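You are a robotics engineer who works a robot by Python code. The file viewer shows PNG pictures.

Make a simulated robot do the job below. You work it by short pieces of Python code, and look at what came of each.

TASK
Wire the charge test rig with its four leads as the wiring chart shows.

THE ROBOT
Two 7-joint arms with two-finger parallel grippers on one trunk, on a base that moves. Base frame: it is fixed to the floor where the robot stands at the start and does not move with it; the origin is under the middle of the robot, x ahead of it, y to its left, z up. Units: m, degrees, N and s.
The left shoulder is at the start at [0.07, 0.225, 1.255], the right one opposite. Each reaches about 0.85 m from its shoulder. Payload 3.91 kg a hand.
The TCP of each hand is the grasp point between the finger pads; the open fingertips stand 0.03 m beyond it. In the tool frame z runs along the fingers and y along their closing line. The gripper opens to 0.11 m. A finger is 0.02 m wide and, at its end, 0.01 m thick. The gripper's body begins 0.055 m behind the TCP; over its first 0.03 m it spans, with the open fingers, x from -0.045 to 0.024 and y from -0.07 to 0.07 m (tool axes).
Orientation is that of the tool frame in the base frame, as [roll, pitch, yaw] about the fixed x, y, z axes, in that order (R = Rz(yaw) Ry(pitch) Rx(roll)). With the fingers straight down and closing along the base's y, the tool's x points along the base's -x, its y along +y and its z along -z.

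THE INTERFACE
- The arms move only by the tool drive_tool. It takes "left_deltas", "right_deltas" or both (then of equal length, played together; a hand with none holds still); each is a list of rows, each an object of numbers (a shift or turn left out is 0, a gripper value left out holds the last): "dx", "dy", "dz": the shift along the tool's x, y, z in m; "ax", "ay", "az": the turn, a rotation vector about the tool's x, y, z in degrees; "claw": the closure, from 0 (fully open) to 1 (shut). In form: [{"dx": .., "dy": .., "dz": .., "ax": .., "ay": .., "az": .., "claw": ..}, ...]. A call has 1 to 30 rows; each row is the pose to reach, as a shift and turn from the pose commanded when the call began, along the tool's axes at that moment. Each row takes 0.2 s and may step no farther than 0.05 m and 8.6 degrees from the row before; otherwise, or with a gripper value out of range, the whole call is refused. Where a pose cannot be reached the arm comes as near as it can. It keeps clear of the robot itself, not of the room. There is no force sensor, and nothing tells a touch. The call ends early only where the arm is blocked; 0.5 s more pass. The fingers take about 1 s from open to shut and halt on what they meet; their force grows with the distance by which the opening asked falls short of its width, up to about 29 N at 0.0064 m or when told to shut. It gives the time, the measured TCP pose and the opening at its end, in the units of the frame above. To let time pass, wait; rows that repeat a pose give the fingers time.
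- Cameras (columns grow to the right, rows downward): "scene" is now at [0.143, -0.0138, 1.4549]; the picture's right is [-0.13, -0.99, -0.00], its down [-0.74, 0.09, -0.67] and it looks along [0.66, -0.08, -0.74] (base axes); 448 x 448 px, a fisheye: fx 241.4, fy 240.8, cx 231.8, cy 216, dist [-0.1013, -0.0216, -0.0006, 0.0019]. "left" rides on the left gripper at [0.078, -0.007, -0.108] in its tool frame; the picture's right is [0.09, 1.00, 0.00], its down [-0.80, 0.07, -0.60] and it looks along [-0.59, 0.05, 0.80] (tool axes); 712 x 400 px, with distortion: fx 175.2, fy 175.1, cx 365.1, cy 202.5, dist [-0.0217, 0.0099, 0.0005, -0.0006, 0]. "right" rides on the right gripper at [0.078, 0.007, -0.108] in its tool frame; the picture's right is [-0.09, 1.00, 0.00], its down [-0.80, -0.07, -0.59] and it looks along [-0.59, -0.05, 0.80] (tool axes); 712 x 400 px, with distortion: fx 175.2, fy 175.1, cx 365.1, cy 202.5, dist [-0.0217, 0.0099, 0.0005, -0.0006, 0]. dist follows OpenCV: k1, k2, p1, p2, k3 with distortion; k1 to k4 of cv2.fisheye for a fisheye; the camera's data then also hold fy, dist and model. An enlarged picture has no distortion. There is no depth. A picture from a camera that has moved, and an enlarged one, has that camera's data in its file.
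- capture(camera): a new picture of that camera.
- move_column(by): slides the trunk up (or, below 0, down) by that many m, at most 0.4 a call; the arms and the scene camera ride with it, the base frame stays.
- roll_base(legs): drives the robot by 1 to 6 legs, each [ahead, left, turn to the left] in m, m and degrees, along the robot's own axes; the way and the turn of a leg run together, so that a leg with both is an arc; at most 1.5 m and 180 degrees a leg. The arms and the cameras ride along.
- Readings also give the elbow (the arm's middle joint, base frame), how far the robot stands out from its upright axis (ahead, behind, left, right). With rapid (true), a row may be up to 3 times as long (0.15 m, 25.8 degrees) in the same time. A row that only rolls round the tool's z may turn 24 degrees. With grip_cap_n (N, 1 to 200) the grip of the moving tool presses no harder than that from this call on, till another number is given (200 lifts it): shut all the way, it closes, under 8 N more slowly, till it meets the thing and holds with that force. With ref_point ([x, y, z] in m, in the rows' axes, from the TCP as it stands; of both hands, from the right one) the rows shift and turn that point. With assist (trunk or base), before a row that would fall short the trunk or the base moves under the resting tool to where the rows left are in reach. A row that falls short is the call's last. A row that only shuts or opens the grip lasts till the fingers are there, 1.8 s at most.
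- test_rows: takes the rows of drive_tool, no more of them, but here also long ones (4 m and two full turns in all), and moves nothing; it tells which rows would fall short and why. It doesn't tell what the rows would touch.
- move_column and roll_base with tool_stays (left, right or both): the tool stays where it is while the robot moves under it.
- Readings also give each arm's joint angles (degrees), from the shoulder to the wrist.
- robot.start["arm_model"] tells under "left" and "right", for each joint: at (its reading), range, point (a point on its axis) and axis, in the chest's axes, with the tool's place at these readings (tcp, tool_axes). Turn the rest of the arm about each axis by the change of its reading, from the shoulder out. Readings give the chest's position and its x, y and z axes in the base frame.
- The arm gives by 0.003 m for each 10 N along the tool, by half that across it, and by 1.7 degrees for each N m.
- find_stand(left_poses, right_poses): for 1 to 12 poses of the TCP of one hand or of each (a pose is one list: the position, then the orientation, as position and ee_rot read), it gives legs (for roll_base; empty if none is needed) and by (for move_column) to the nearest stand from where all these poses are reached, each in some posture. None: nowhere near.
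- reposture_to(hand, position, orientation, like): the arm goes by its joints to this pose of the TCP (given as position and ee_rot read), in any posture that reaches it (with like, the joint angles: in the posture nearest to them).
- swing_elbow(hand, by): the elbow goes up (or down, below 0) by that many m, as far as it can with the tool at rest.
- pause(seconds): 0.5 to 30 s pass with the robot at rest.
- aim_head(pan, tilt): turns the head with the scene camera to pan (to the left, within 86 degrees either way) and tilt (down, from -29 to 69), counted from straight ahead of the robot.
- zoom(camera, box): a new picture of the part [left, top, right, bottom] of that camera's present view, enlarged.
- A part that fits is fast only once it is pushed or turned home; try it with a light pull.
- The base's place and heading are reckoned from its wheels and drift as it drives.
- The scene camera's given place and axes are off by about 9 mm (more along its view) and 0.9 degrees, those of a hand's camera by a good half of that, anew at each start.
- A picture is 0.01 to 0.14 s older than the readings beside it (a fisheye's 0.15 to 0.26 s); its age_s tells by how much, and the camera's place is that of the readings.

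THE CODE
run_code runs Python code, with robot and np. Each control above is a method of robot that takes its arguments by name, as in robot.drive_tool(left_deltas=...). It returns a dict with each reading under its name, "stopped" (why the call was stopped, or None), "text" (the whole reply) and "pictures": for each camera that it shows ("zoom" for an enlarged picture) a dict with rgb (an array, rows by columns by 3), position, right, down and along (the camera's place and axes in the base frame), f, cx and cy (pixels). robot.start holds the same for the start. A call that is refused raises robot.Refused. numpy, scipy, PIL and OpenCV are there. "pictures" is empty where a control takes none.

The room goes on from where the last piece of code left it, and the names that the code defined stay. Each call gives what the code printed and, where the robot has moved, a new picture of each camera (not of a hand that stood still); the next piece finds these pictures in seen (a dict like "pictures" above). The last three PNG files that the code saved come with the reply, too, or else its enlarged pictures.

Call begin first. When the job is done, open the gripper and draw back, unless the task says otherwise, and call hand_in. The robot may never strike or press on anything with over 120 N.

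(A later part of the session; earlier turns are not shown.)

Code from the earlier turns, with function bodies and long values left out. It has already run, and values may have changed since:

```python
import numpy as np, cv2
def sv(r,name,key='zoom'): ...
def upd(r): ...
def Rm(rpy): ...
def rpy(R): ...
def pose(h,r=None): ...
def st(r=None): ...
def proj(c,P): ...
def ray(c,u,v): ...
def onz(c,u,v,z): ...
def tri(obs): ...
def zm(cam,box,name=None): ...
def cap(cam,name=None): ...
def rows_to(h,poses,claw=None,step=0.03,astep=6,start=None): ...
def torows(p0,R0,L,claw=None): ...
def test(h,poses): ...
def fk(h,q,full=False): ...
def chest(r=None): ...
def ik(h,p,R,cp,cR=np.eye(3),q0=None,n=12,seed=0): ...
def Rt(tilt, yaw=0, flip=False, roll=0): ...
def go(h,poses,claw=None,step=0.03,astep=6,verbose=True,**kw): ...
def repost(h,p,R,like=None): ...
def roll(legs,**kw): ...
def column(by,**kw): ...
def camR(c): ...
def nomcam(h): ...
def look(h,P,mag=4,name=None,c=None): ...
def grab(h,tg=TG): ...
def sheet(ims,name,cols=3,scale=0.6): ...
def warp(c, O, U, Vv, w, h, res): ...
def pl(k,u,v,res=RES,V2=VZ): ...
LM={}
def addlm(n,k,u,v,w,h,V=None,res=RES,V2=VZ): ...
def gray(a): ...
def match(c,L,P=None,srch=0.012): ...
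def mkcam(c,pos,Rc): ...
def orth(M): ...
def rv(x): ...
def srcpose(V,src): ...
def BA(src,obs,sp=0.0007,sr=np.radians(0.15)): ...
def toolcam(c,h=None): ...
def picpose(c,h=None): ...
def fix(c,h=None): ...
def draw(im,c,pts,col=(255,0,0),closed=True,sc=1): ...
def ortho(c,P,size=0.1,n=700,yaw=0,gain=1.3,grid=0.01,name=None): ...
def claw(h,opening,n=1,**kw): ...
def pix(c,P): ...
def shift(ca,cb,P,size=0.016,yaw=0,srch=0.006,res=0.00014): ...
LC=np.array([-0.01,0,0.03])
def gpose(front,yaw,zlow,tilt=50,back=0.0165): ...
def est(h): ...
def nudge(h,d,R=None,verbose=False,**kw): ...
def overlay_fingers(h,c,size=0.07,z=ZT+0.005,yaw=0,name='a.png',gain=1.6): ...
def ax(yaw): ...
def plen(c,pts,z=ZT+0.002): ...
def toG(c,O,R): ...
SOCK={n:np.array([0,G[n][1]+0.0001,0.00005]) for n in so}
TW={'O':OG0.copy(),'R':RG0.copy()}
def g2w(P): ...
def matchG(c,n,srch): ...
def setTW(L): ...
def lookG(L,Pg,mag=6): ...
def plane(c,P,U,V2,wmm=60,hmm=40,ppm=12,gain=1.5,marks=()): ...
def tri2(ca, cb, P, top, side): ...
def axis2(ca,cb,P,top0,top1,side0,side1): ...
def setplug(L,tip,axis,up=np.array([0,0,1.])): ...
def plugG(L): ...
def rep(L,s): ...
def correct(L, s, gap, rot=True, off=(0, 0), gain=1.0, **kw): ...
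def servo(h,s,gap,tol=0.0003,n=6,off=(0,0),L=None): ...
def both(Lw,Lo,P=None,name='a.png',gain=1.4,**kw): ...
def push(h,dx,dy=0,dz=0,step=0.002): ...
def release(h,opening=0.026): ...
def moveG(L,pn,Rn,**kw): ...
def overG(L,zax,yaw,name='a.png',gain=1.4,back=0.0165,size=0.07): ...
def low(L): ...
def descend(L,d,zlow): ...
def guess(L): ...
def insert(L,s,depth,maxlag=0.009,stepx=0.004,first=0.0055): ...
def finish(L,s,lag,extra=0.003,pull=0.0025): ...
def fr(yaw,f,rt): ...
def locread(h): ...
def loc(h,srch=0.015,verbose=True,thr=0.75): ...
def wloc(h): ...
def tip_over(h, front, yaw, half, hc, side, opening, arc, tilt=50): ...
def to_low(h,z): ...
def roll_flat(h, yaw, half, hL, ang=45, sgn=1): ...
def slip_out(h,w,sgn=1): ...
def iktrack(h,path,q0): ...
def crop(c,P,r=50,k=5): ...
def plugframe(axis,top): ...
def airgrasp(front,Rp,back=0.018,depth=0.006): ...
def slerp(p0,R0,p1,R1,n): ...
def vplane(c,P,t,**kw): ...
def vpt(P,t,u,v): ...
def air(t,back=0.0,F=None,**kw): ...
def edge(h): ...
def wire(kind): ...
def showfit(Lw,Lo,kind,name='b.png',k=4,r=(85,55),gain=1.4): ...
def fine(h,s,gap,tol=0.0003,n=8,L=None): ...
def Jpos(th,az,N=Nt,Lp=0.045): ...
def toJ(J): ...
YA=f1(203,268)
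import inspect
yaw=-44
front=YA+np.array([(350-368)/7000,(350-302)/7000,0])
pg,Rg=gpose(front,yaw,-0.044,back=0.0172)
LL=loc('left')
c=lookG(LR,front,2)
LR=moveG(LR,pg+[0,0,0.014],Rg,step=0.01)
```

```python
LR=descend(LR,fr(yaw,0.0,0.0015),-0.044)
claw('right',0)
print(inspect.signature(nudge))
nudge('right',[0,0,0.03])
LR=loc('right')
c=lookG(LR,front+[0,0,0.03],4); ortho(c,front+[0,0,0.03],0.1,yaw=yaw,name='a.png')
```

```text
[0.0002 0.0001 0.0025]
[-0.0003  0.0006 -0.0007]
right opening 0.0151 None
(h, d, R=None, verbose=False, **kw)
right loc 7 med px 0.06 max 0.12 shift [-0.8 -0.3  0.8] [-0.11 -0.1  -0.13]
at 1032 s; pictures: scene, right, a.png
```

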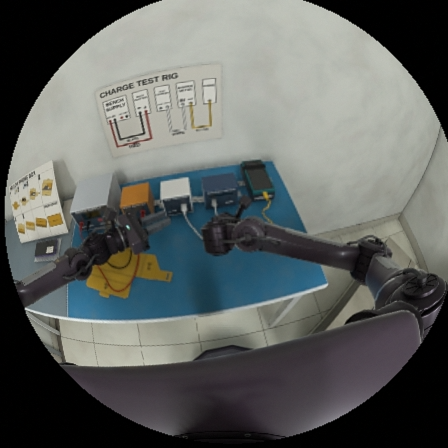

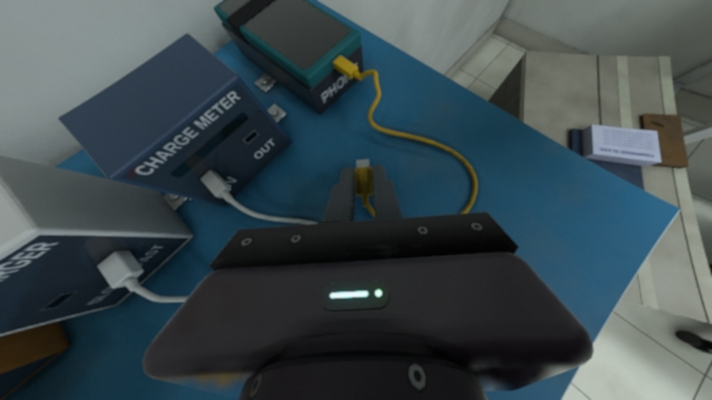

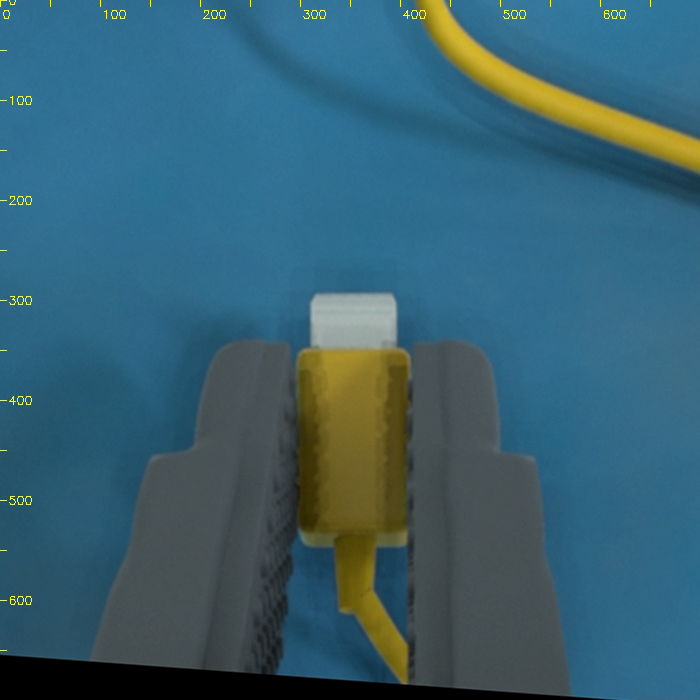

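```python
go('right',[(g2w([-0.125,-0.572,0.035]),TW['R']@Rt(50,-25,True)),(g2w(SOCK['OUT']+[-0.088,0,0.03]),TW['R']@Rt(50,0,True))])
go('left',(g2w([-0.115,-0.38,0.062]),TW['R']@Rt(78,-62,True)))
LR=loc('right'); LL=loc('left')
tipT=LC+Rt(50,0,True).T@np.array([0.0262,0,0.0033])
Pc=guess(LR); print(Pc)
zr,zl=both(LR,LL,Pc,wmm=44,hmm=30,ppm=16)[:2]
print(type(zr),type(zl))
```

```text
right at [ 0.7562 -0.9071  0.8951] [179.5, -50.2, -2.0] err mm [-2.1  1.  -4. ] deg [-0.3 -0.2  0.4] open 0.0151 q [62.5, 49.4, -95.2, 109.7, -17.3, -61.1, -70.0] t 1034.9
left at [ 0.7399 -0.738   0.9303] [178.3, -77.9, -62.8] err mm [ 0.4  1.  -0.7] deg [-0.1  0.4  0.3] open 0.0203 q [61.1, 47.4, -101.6, 94.6, 12.3, 15.5, -116.5] t 1036.0
right loc 9 med px 0.09 max 0.14 shift [-0.8 -1.   1.2] [ 0.01 -0.05 -0.15]
left loc 11 med px 0.05 max 0.18 shift [-1.9 -0.4  1.4] [ 0.07 -0.13 -0.07]
[-0.04902369 -0.54667805  0.00454502]
<class 'dict'> <class 'dict'>
at 1036 s; pictures: scene, right, left, a.png
```

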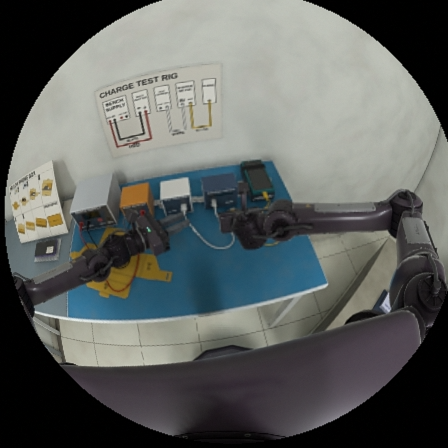

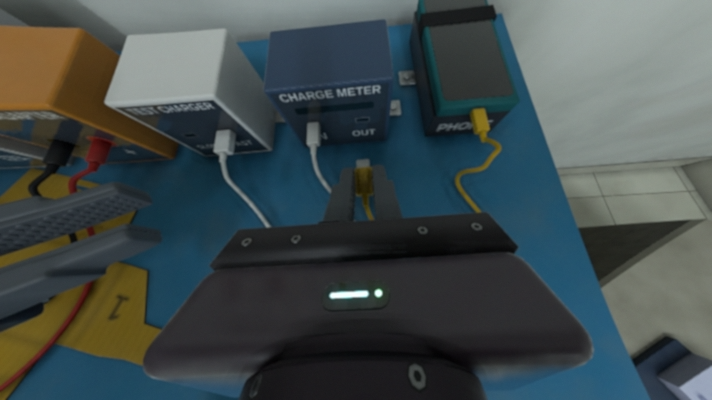

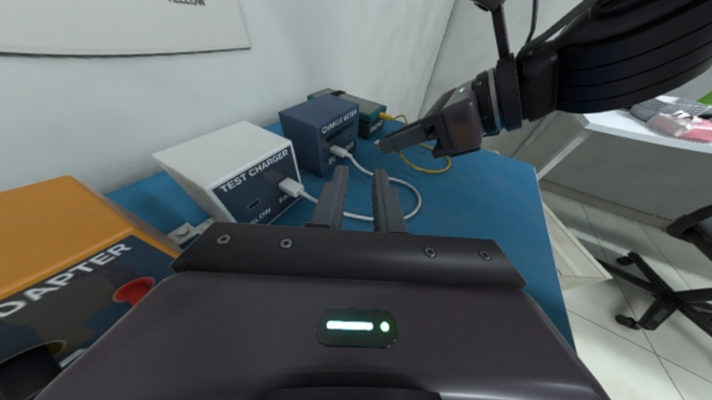

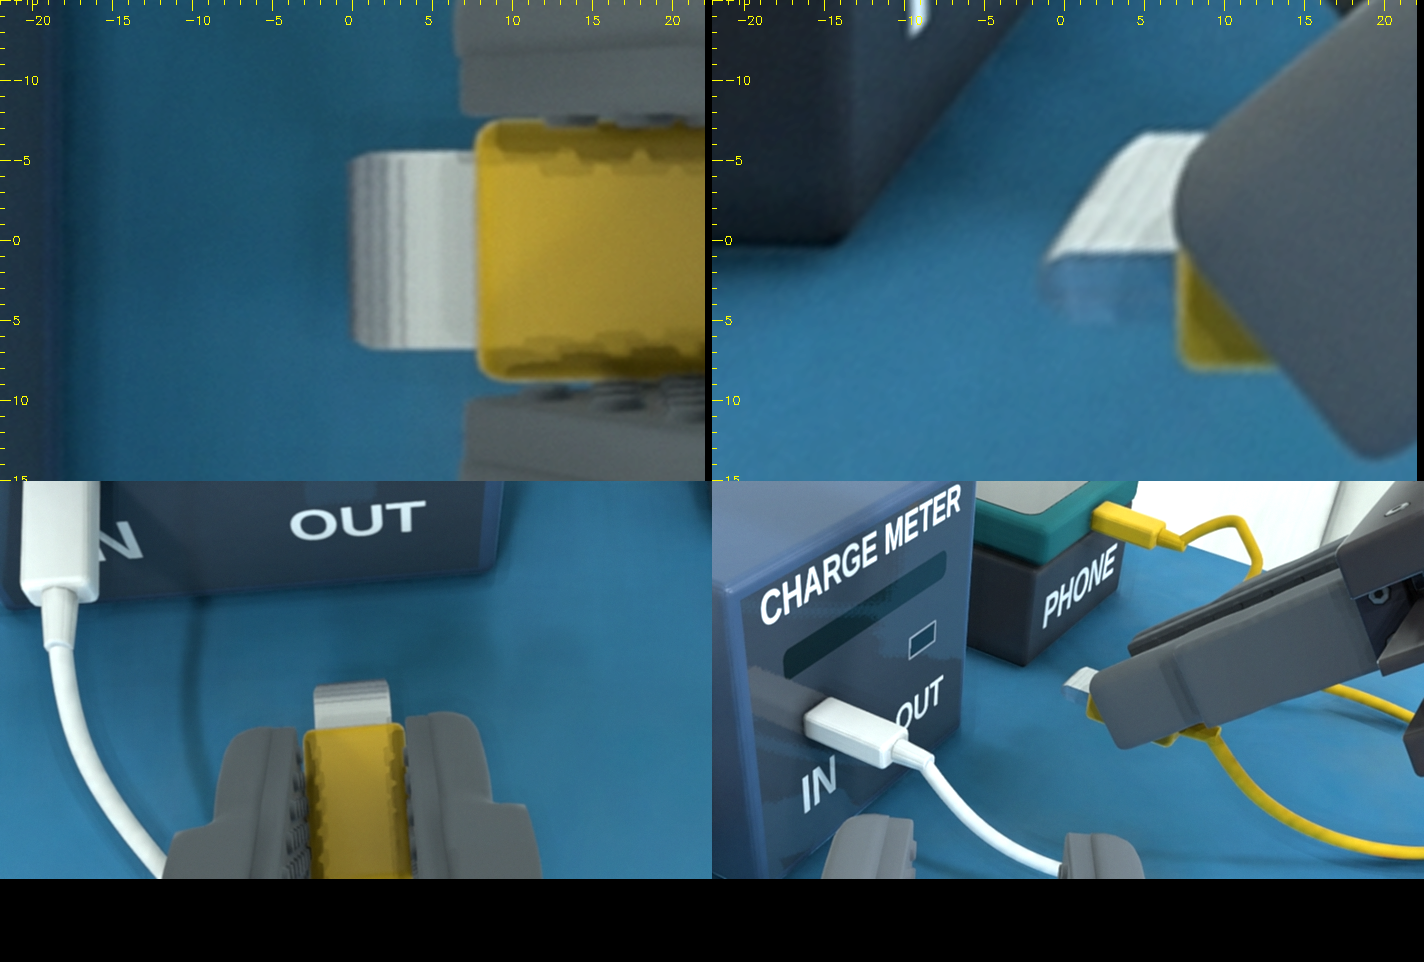

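```python
near,res=tri2(zr,zl,Pc,(0.0,6.65),(-1.7,2.9))
d=axis2(zr,zl,Pc,(3,0.62),(20,0.5),(2,0.9),(7,0.9))
ctr=near-np.array([0,0.006,0]); print(near,res,d,ctr-Pc)
setplug(LR,ctr,d); showfit(LR,LL,'A')
```

```text
[-0.04993669 -0.54015941  0.00578772] [0.0002, 0.0002] [0.99996737 0.00688722 0.00422214] [-0.000913    0.00051864  0.0012427 ]
tip [-0.0499 -0.5462  0.0058] plug rpy [-0.   -0.24  0.39] in tool [ 0.0097 -0.0005  0.0465]
at 1036 s; pictures: b.png
```

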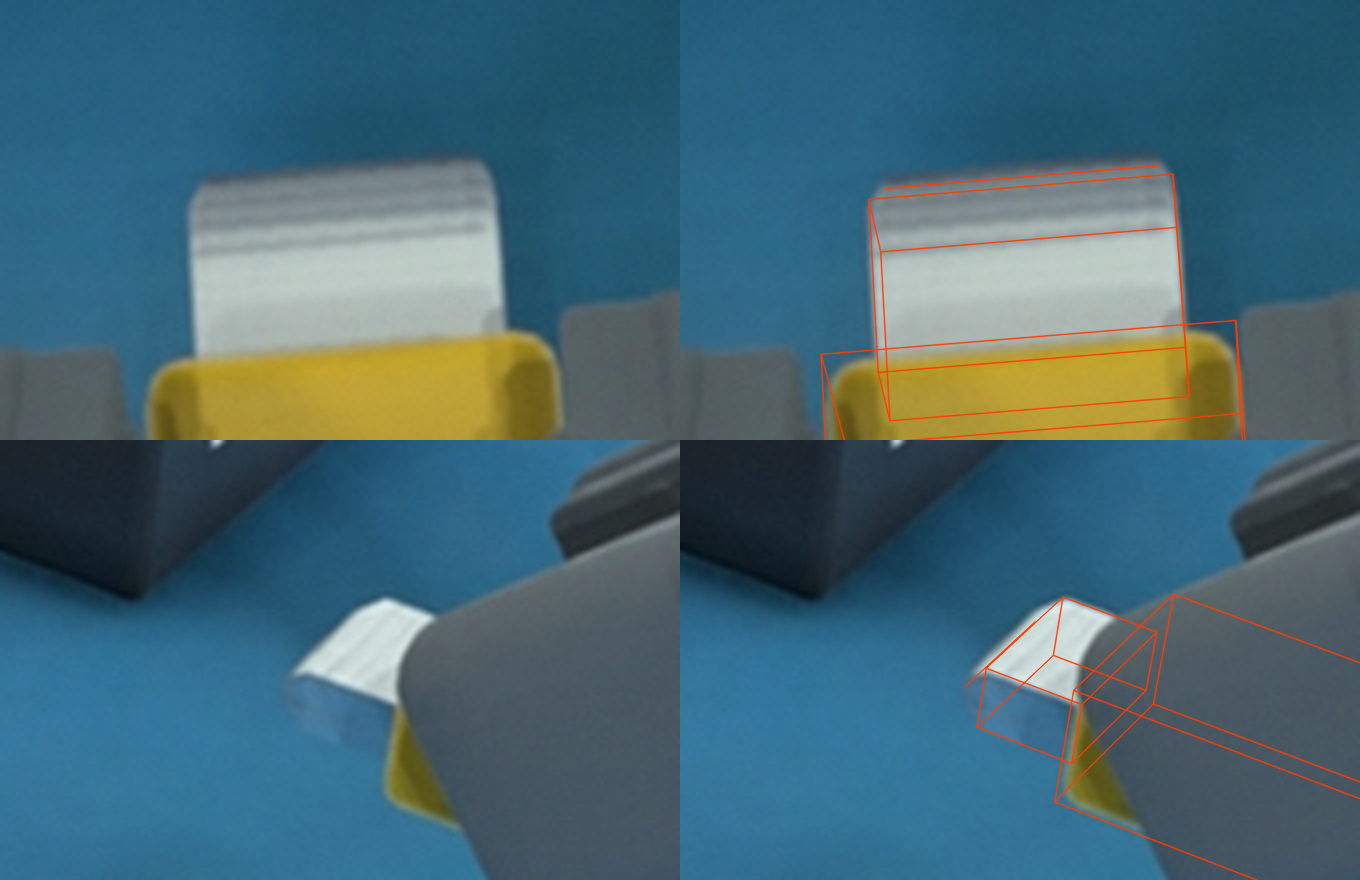

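```python
LR=servo('right','OUT',0.011,n=1,L=LR); LR=servo('right','OUT',0.003,n=1,L=LR); LR=fine('right','OUT',0.002,L=LR)
LL=loc('left',0.006); both(LR,LL,SOCK['OUT'],wmm=44,hmm=30,ppm=16,gain=1.8)
```

```text
tip-socket mm [-49.94   1.82   5.74] rpy [-0.   -0.24  0.39]
   tip-socket mm [-10.89  -1.32   1.1 ] rpy [-0.01 -0.27  0.36]
   tip-socket mm [-10.89  -1.32   1.1 ] rpy [-0.01 -0.27  0.36]
   tip-socket mm [-3.04  0.08  0.48] rpy [-0.   -0.26  0.37]
   tip-socket mm [-3.04  0.08  0.48] rpy [-0.   -0.26  0.37]
   tip-socket mm [-2.08  0.22 -0.35] rpy [-0.   -0.26  0.37]
   tip-socket mm [-2.06  0.17 -0.37] rpy [ 0.   -0.26  0.37]
   tip-socket mm [-2.07  0.17 -0.38] rpy [ 0.   -0.26  0.37]
   tip-socket mm [-2.07  0.17 -0.38] rpy [ 0.   -0.26  0.37]
   tip-socket mm [-2.07  0.18 -0.38] rpy [ 0.   -0.26  0.37]
   tip-socket mm [-1.99  0.48  0.76] rpy [-0.   -0.28  0.37]
   tip-socket mm [-2.15 -0.18 -0.11] rpy [-0.   -0.27  0.37]
left loc 7 med px 0.07 max 0.13 shift [-1.7  0.   1.5] [ 0.09 -0.1  -0.07]
at 1045 s; pictures: scene, right, a.png
```

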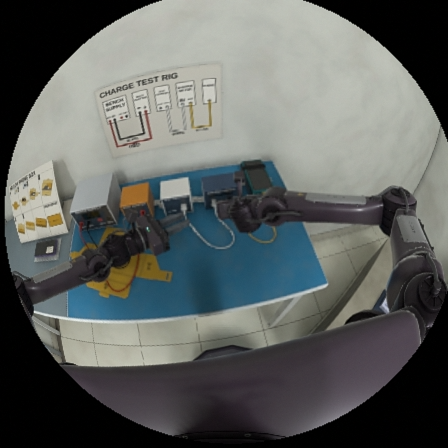

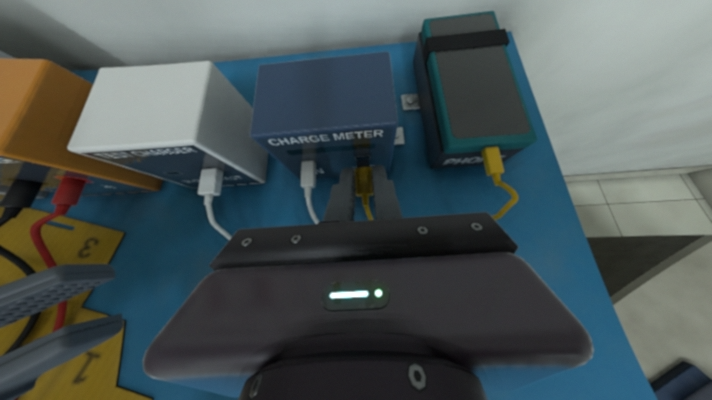

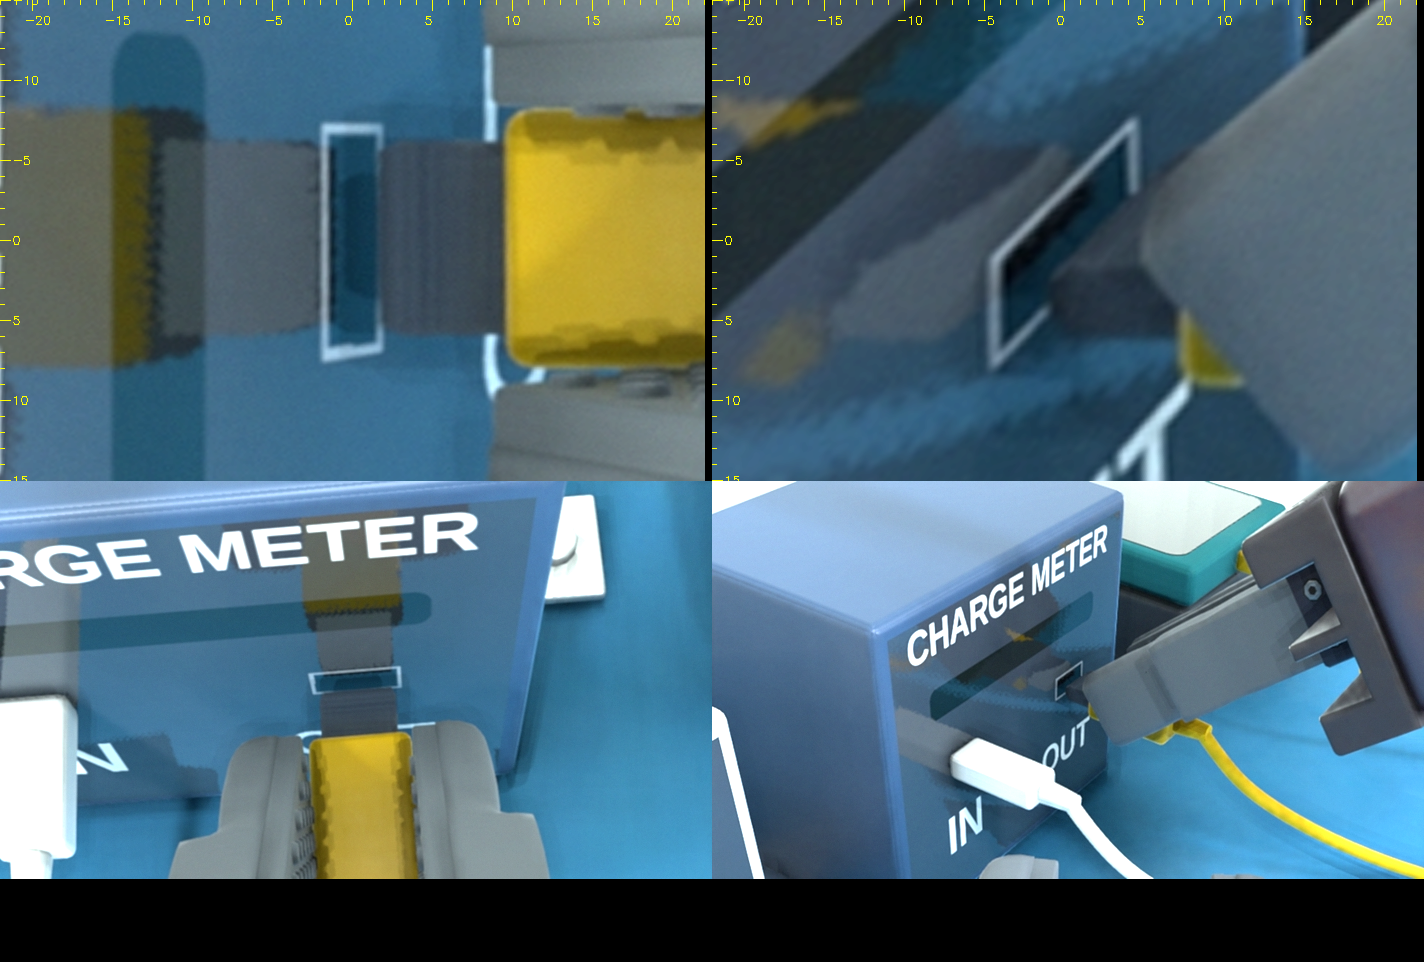

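```python
LM['OUT']['k']='off'; LM['tOUT']['k']='off'
LR,lag=insert(LR,'OUT',0.0083,maxlag=0.008,stepx=0.0025,first=0.0042)
LL=loc('left',0.006); both(LR,LL,SOCK['OUT'],wmm=44,hmm=30,ppm=16,gain=1.8)
```

```text
tip-socket mm [-2.15 -0.18 -0.11] rpy [-0.   -0.27  0.37]
   tip-socket mm [ 1.15 -0.59  0.08] rpy [-0.01 -0.23  0.37]
      lag mm 0.9 n 6
   tip-socket mm [ 2.48 -0.43  0.1 ] rpy [-0.02 -0.05  0.46]
      lag mm 2.1 n 6
   tip-socket mm [ 3.76 -0.04  0.08] rpy [-0.1   0.04  0.35]
      lag mm 3.3 n 6
   tip-socket mm [4.63 0.16 0.09] rpy [-0.09  0.13  0.47]
      lag mm 4.9 n 6
   tip-socket mm [7.85 0.29 0.09] rpy [-0.11  0.06  0.42]
      lag mm 4.2 n 6
   tip-socket mm [9.26 0.32 0.04] rpy [-0.2   0.2   0.39]
      lag mm 5.3 n 6
left loc 7 med px 0.11 max 0.14 shift [-0.6 -0.1  0.7] [-0.01 -0.05 -0.04]
at 1052 s; pictures: scene, right, a.png
```

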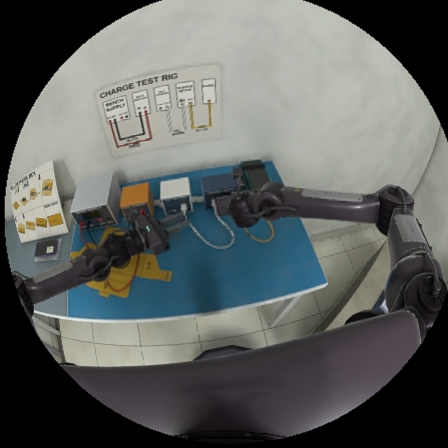

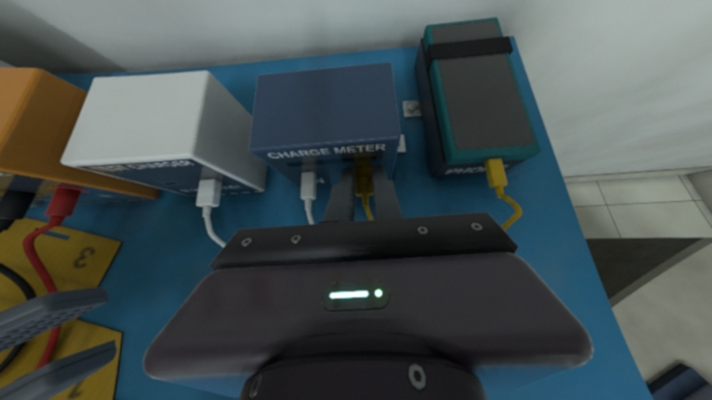

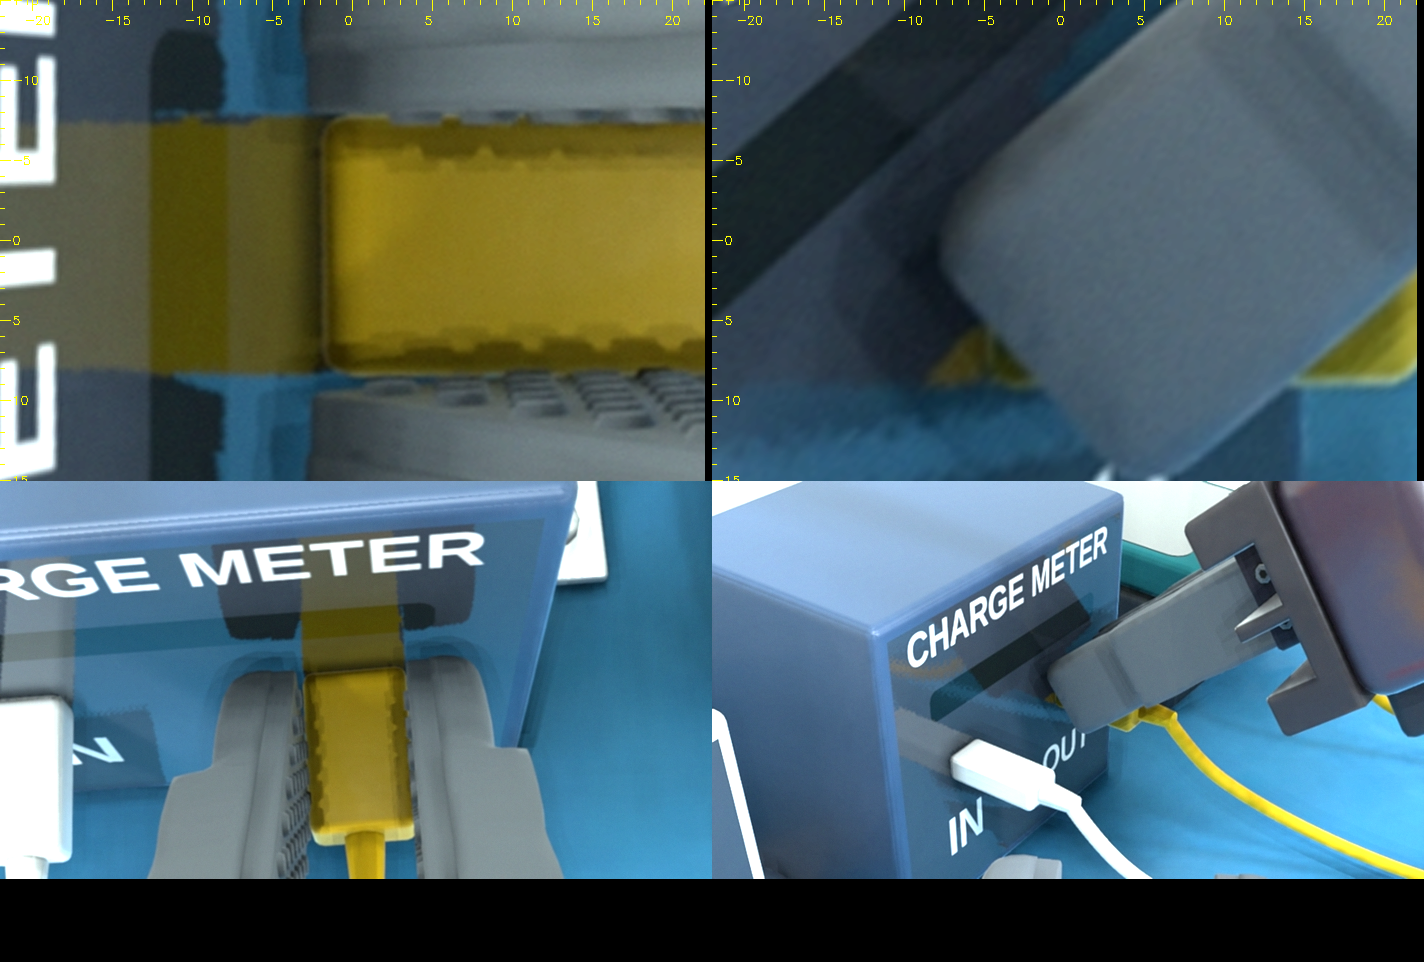

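```python
LR,dx=finish(LR,'OUT',lag,extra=0.002,pull=0.002)
print(dx)
```

```text
tip-socket mm [9.26 0.32 0.04] rpy [-0.2   0.2   0.39]
   tip-socket mm [9.3  0.37 0.02] rpy [-0.23  0.37  0.47]
  pressed: moved 0.05 lag 7.2
   tip-socket mm [9.28 0.34 0.12] rpy [ 0.08 -0.5   0.38]
  pulled: moved -0.03
   tip-socket mm [9.26 0.33 0.13] rpy [ 0.04 -0.3   0.46]
-2.6822843868068436e-05
at 1056 s; pictures: scene, 1801_zoom.png, 1802_zoom.png, 1803_zoom.png
```

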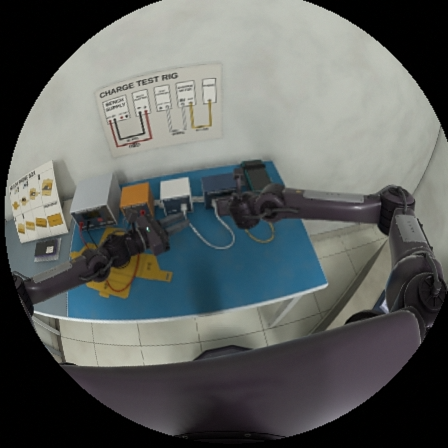

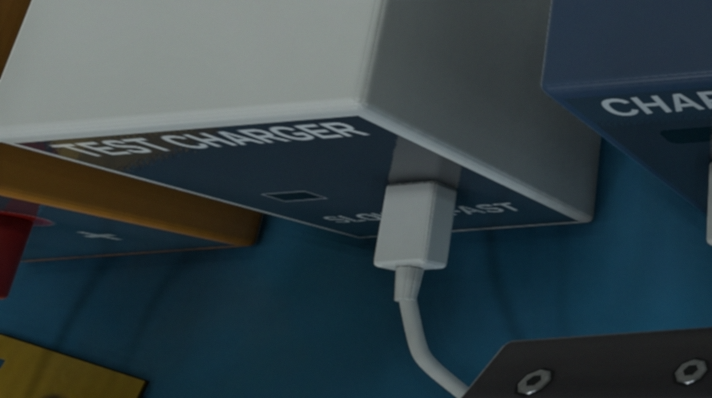

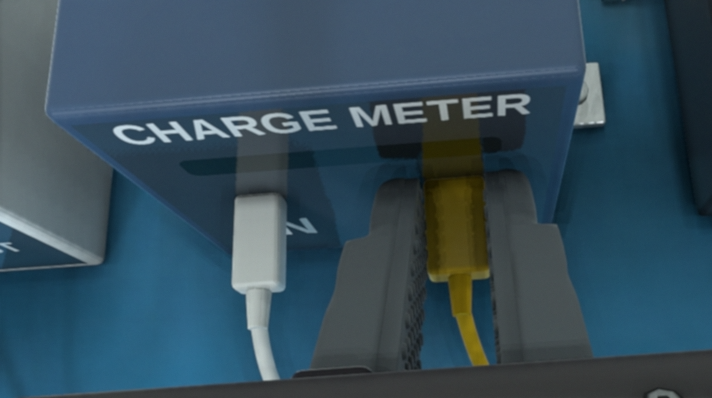

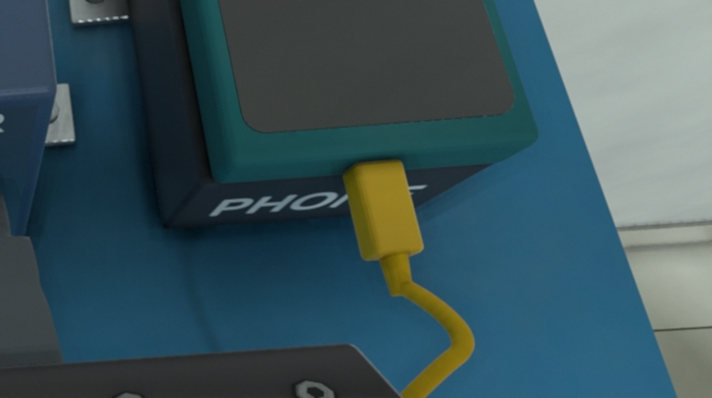

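```python
release('right',0.028)
from PIL import Image
LL=loc('left',0.006)
ims=[lookG(LL,np.array(SOCK[s])+[-0.012,0,0],6)['rgb'] for s in ('FAST','IN','OUT','PH')]
ims=[np.clip(i.astype(float)*1.3,0,255).astype(np.uint8) for i in ims]
Image.fromarray(np.vstack([np.hstack(ims[:2]),np.hstack(ims[2:])])).save('a.png')
print(list(SOCK))
```

```text
right opening 0.0279 None
left loc 9 med px 0.09 max 0.18 shift [-2.3 -0.   0.6] [-0.1  -0.18 -0.03]
['4V+', '4V-', '12V+', '12V-', 'B-', 'B+', 'SLOW', 'FAST', 'IN', 'OUT', 'PH']
at 1058 s; pictures: scene, right, a.png
```

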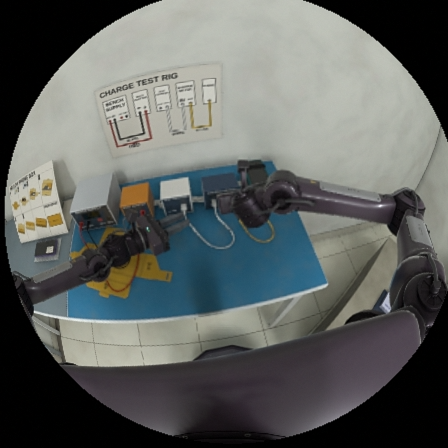

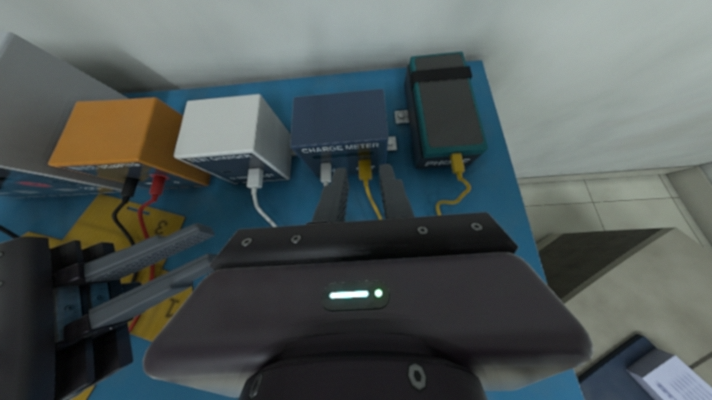

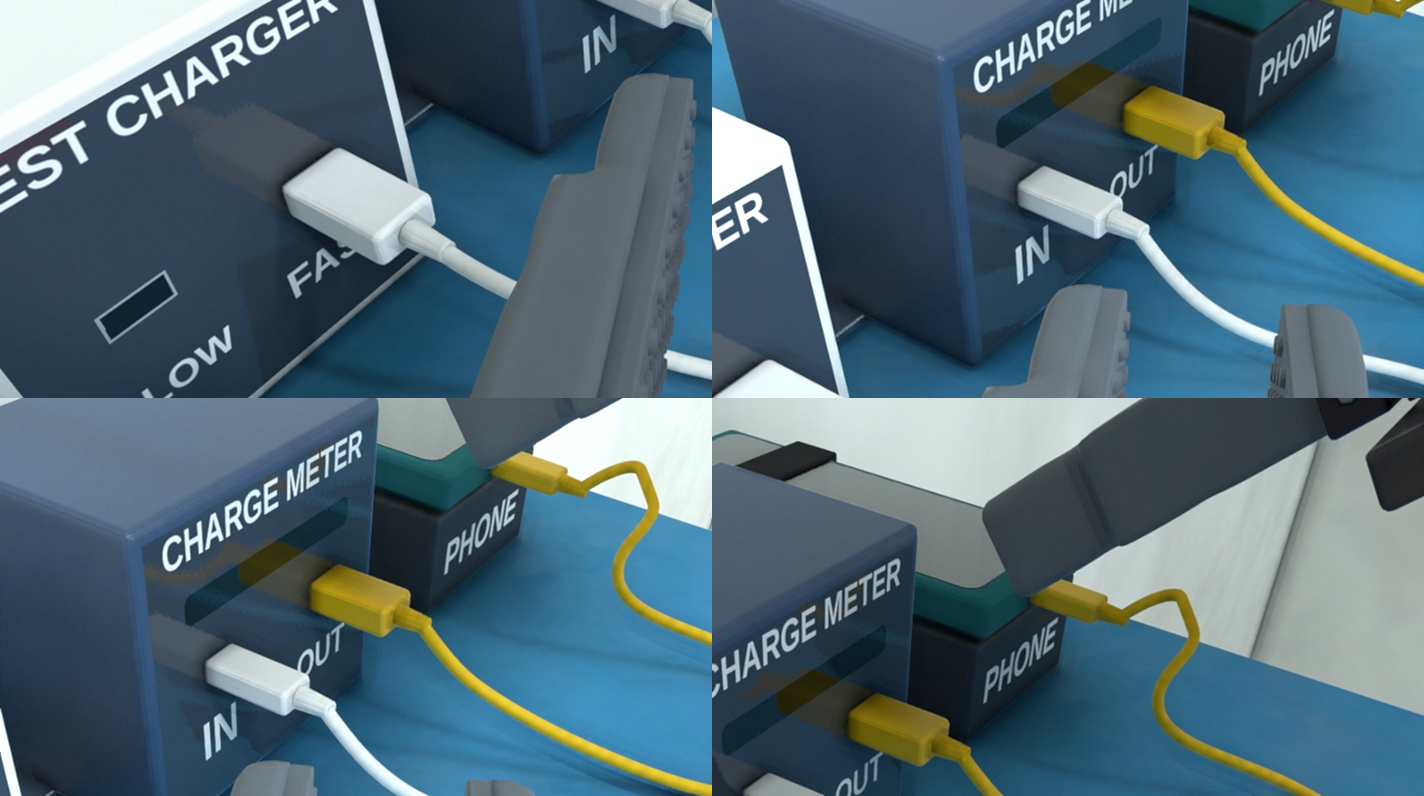

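```python
go('right',(g2w([-0.20,-0.60,0.16]),TW['R']@Rt(50,0,True)))
go('left',[(g2w([-0.15,-0.30,0.13]),TW['R']@Rt(70,-45,True)),(g2w([-0.17,-0.13,0.11]),TW['R']@Rt(65,0,True))])
claw('left',0.08); claw('right',0.08)
LL=loc('left',0.01)
ims=[lookG(LL,(np.array(SOCK[a])+np.array(SOCK[b]))/2+[-0.012,0,0],5)['rgb'] for a,b in (('4V+','12V+'),('B-','B+'))]
ims=[np.clip(i.astype(float)*1.4,0,255).astype(np.uint8) for i in ims]
Image.fromarray(np.vstack(ims)).save('a.png')
z=robot.zoom(camera='scene',box=[85,40,235,190])['pictures']['zoom']['rgb']
Image.fromarray(z).resize((896,896),Image.LANCZOS).save('b.png')
```

```text
right at [ 0.6416 -0.9552  1.0287] [179.7, -50.3, -2.1] err mm [-2.4 -0.6 -0.3] deg [-0.2 -0.3  0.4] open 0.0279 q [70.2, 62.2, -76.0, 142.5, -84.3, -58.3, -14.1] t 1060.1
left at [ 0.697  -0.4881  0.978 ] [-179.9, -64.9, -3.0] err mm [ 0.4 -1.5 -1. ] deg [ 0.   0.1 -0.1] open 0.0203 q [58.7, 82.8, -102.2, 129.4, 24.8, -41.0, -107.8] t 1063.5
left opening 0.0805 None
right opening 0.0802 None
left loc 11 med px 0.06 max 0.14 shift [-1.1 -0.2  1.9] [-0.01 -0.07 -0.22]
at 1066 s; pictures: scene, right, left, a.png, b.png
```

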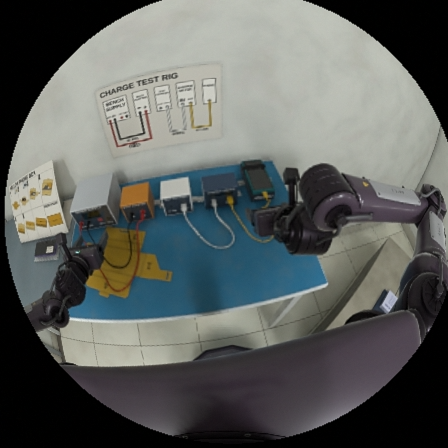

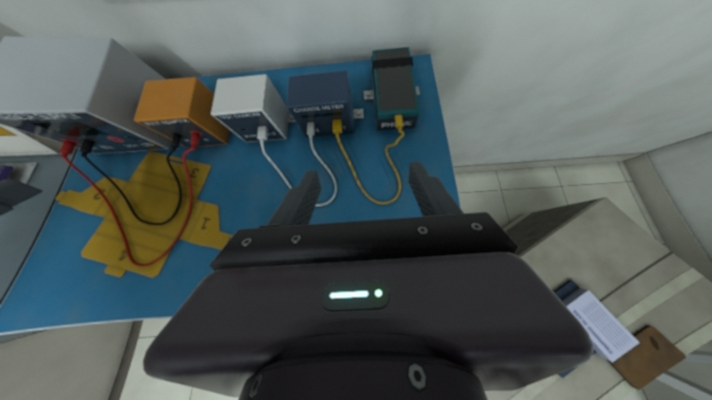

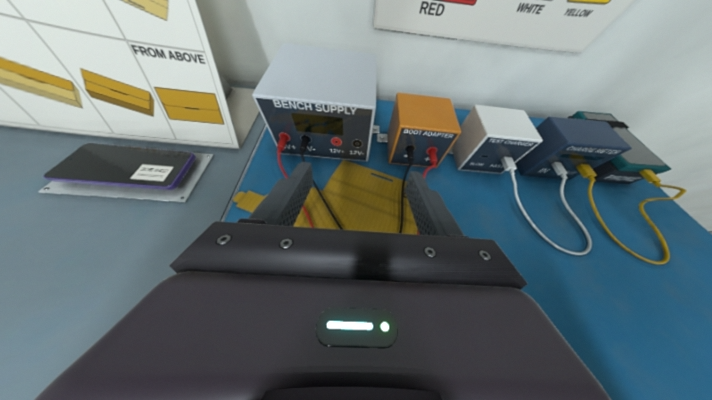

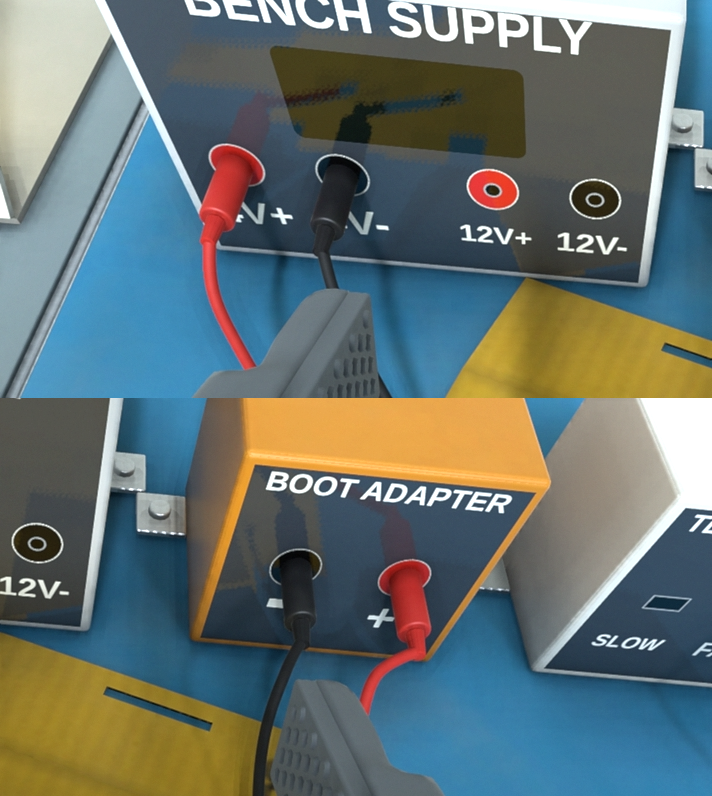

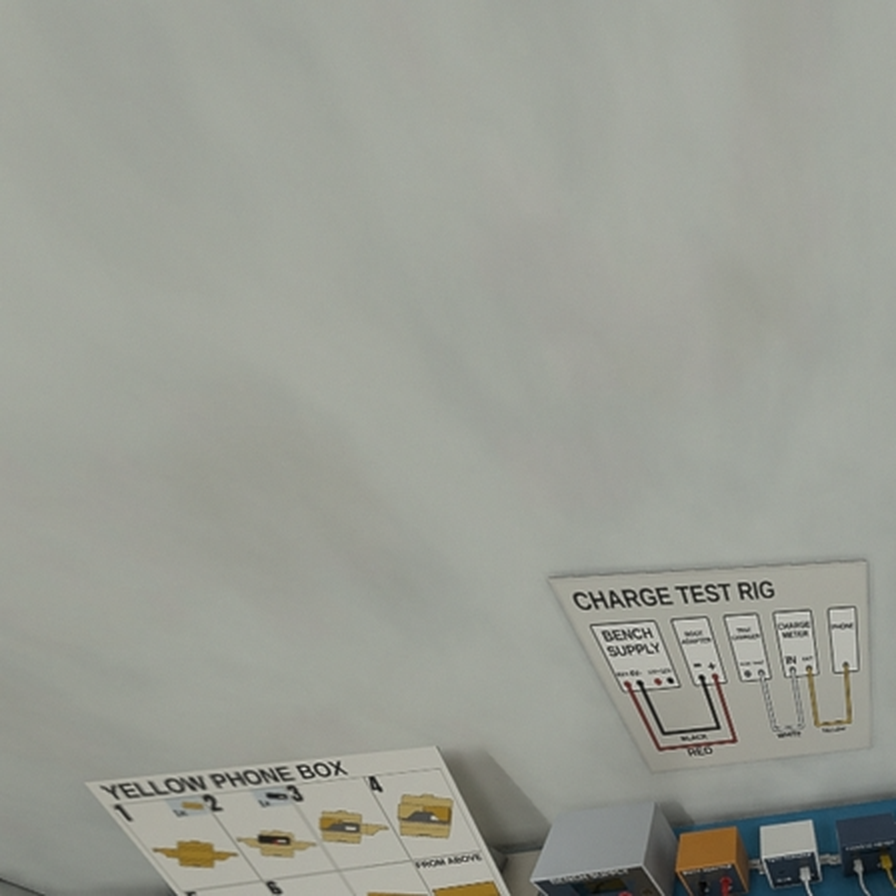

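```python
go('left',(g2w([-0.22,-0.10,0.17]),TW['R']@Rt(65,0,True)))
robot.pause(seconds=3)
z=robot.zoom(camera='scene',box=[135,85,205,155])['pictures']['zoom']['rgb']
Image.fromarray(z).resize((896,896),Image.LANCZOS).save('b.png')
ims=[robot.zoom(camera='scene',box=b)['pictures']['zoom']['rgb'] for b in ([75,185,185,295],[175,160,285,270])]
Image.fromarray(np.hstack(ims)).resize((1344,672),Image.LANCZOS).save('a.png')
st()
```

```text
left at [ 0.6482 -0.4555  1.0377] [179.9, -64.8, -2.7] err mm [ 0.1 -1.3 -1.3] deg [-0.   0.2 -0. ] open 0.0805 q [60.8, 102.9, -97.5, 142.2, 13.6, -35.2, -101.6] t 1067.0
left [0.6482, -0.4555, 1.0377] [179.9, -64.8, -2.7] 0.0805 [60.8, 102.9, -97.5, 142.2, 13.6, -35.2, -101.6]
right [0.6415, -0.955, 1.0288] [179.4, -50.1, -1.9] 0.0802 [69.9, 62.3, -76.0, 142.0, -83.5, -58.2, -15.1]
base [0.2017, -0.7615, 0.7] chest [0.207, -0.7602, 1.2523] t 1067.0 stopped None
at 1070 s; pictures: scene, left, b.png, a.png
```

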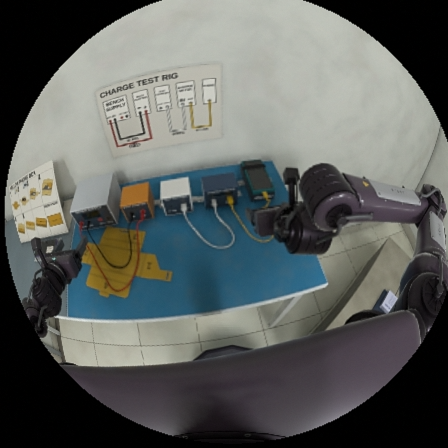

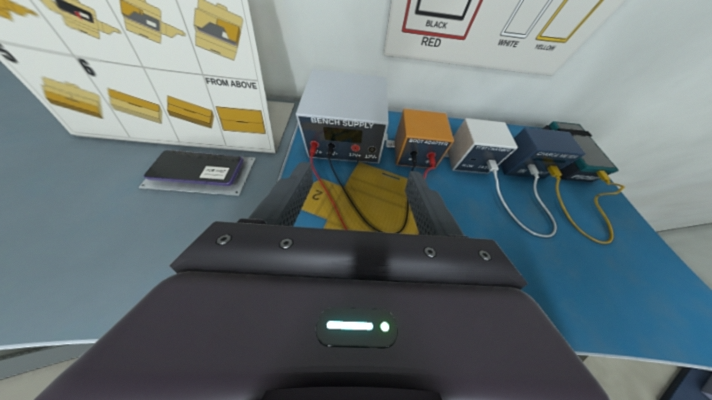

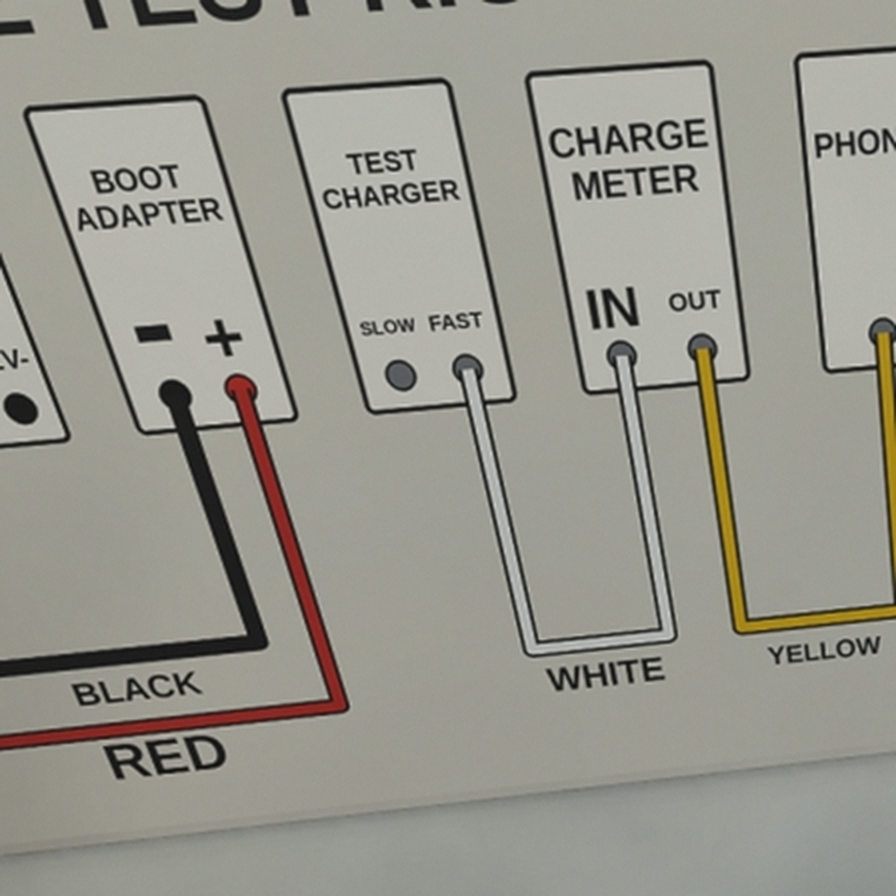

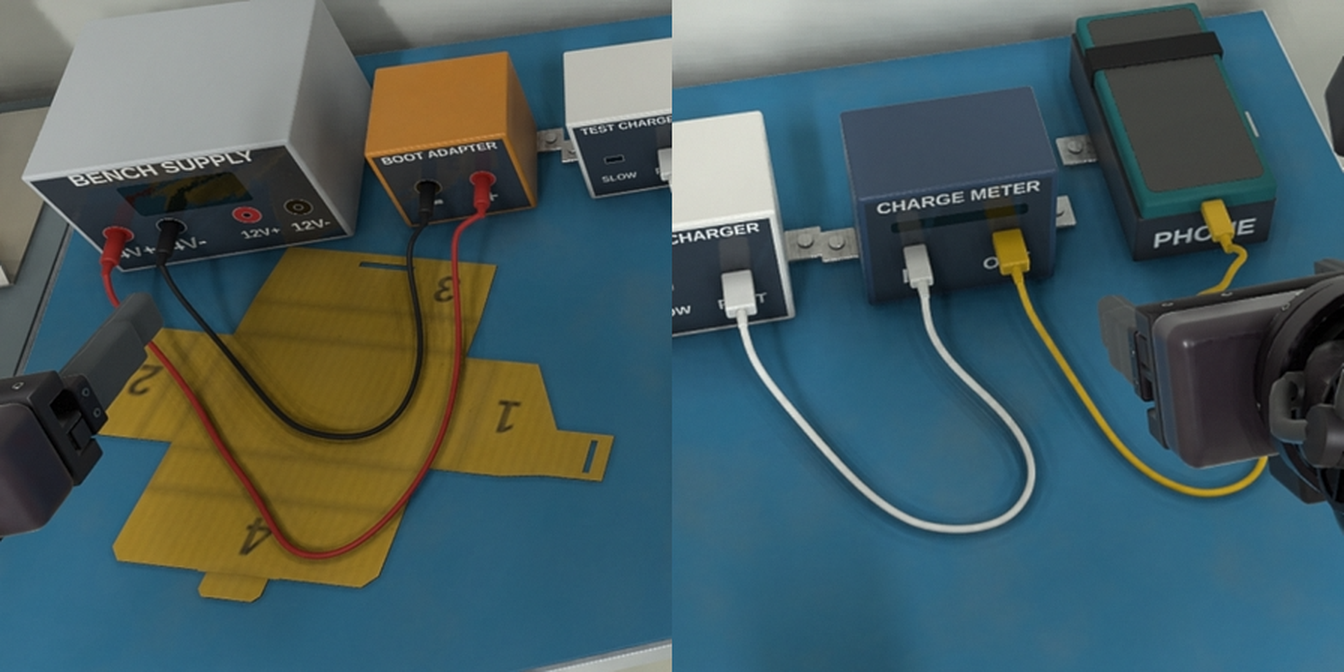

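Request:
hand_in()

```text
Handed in.
```

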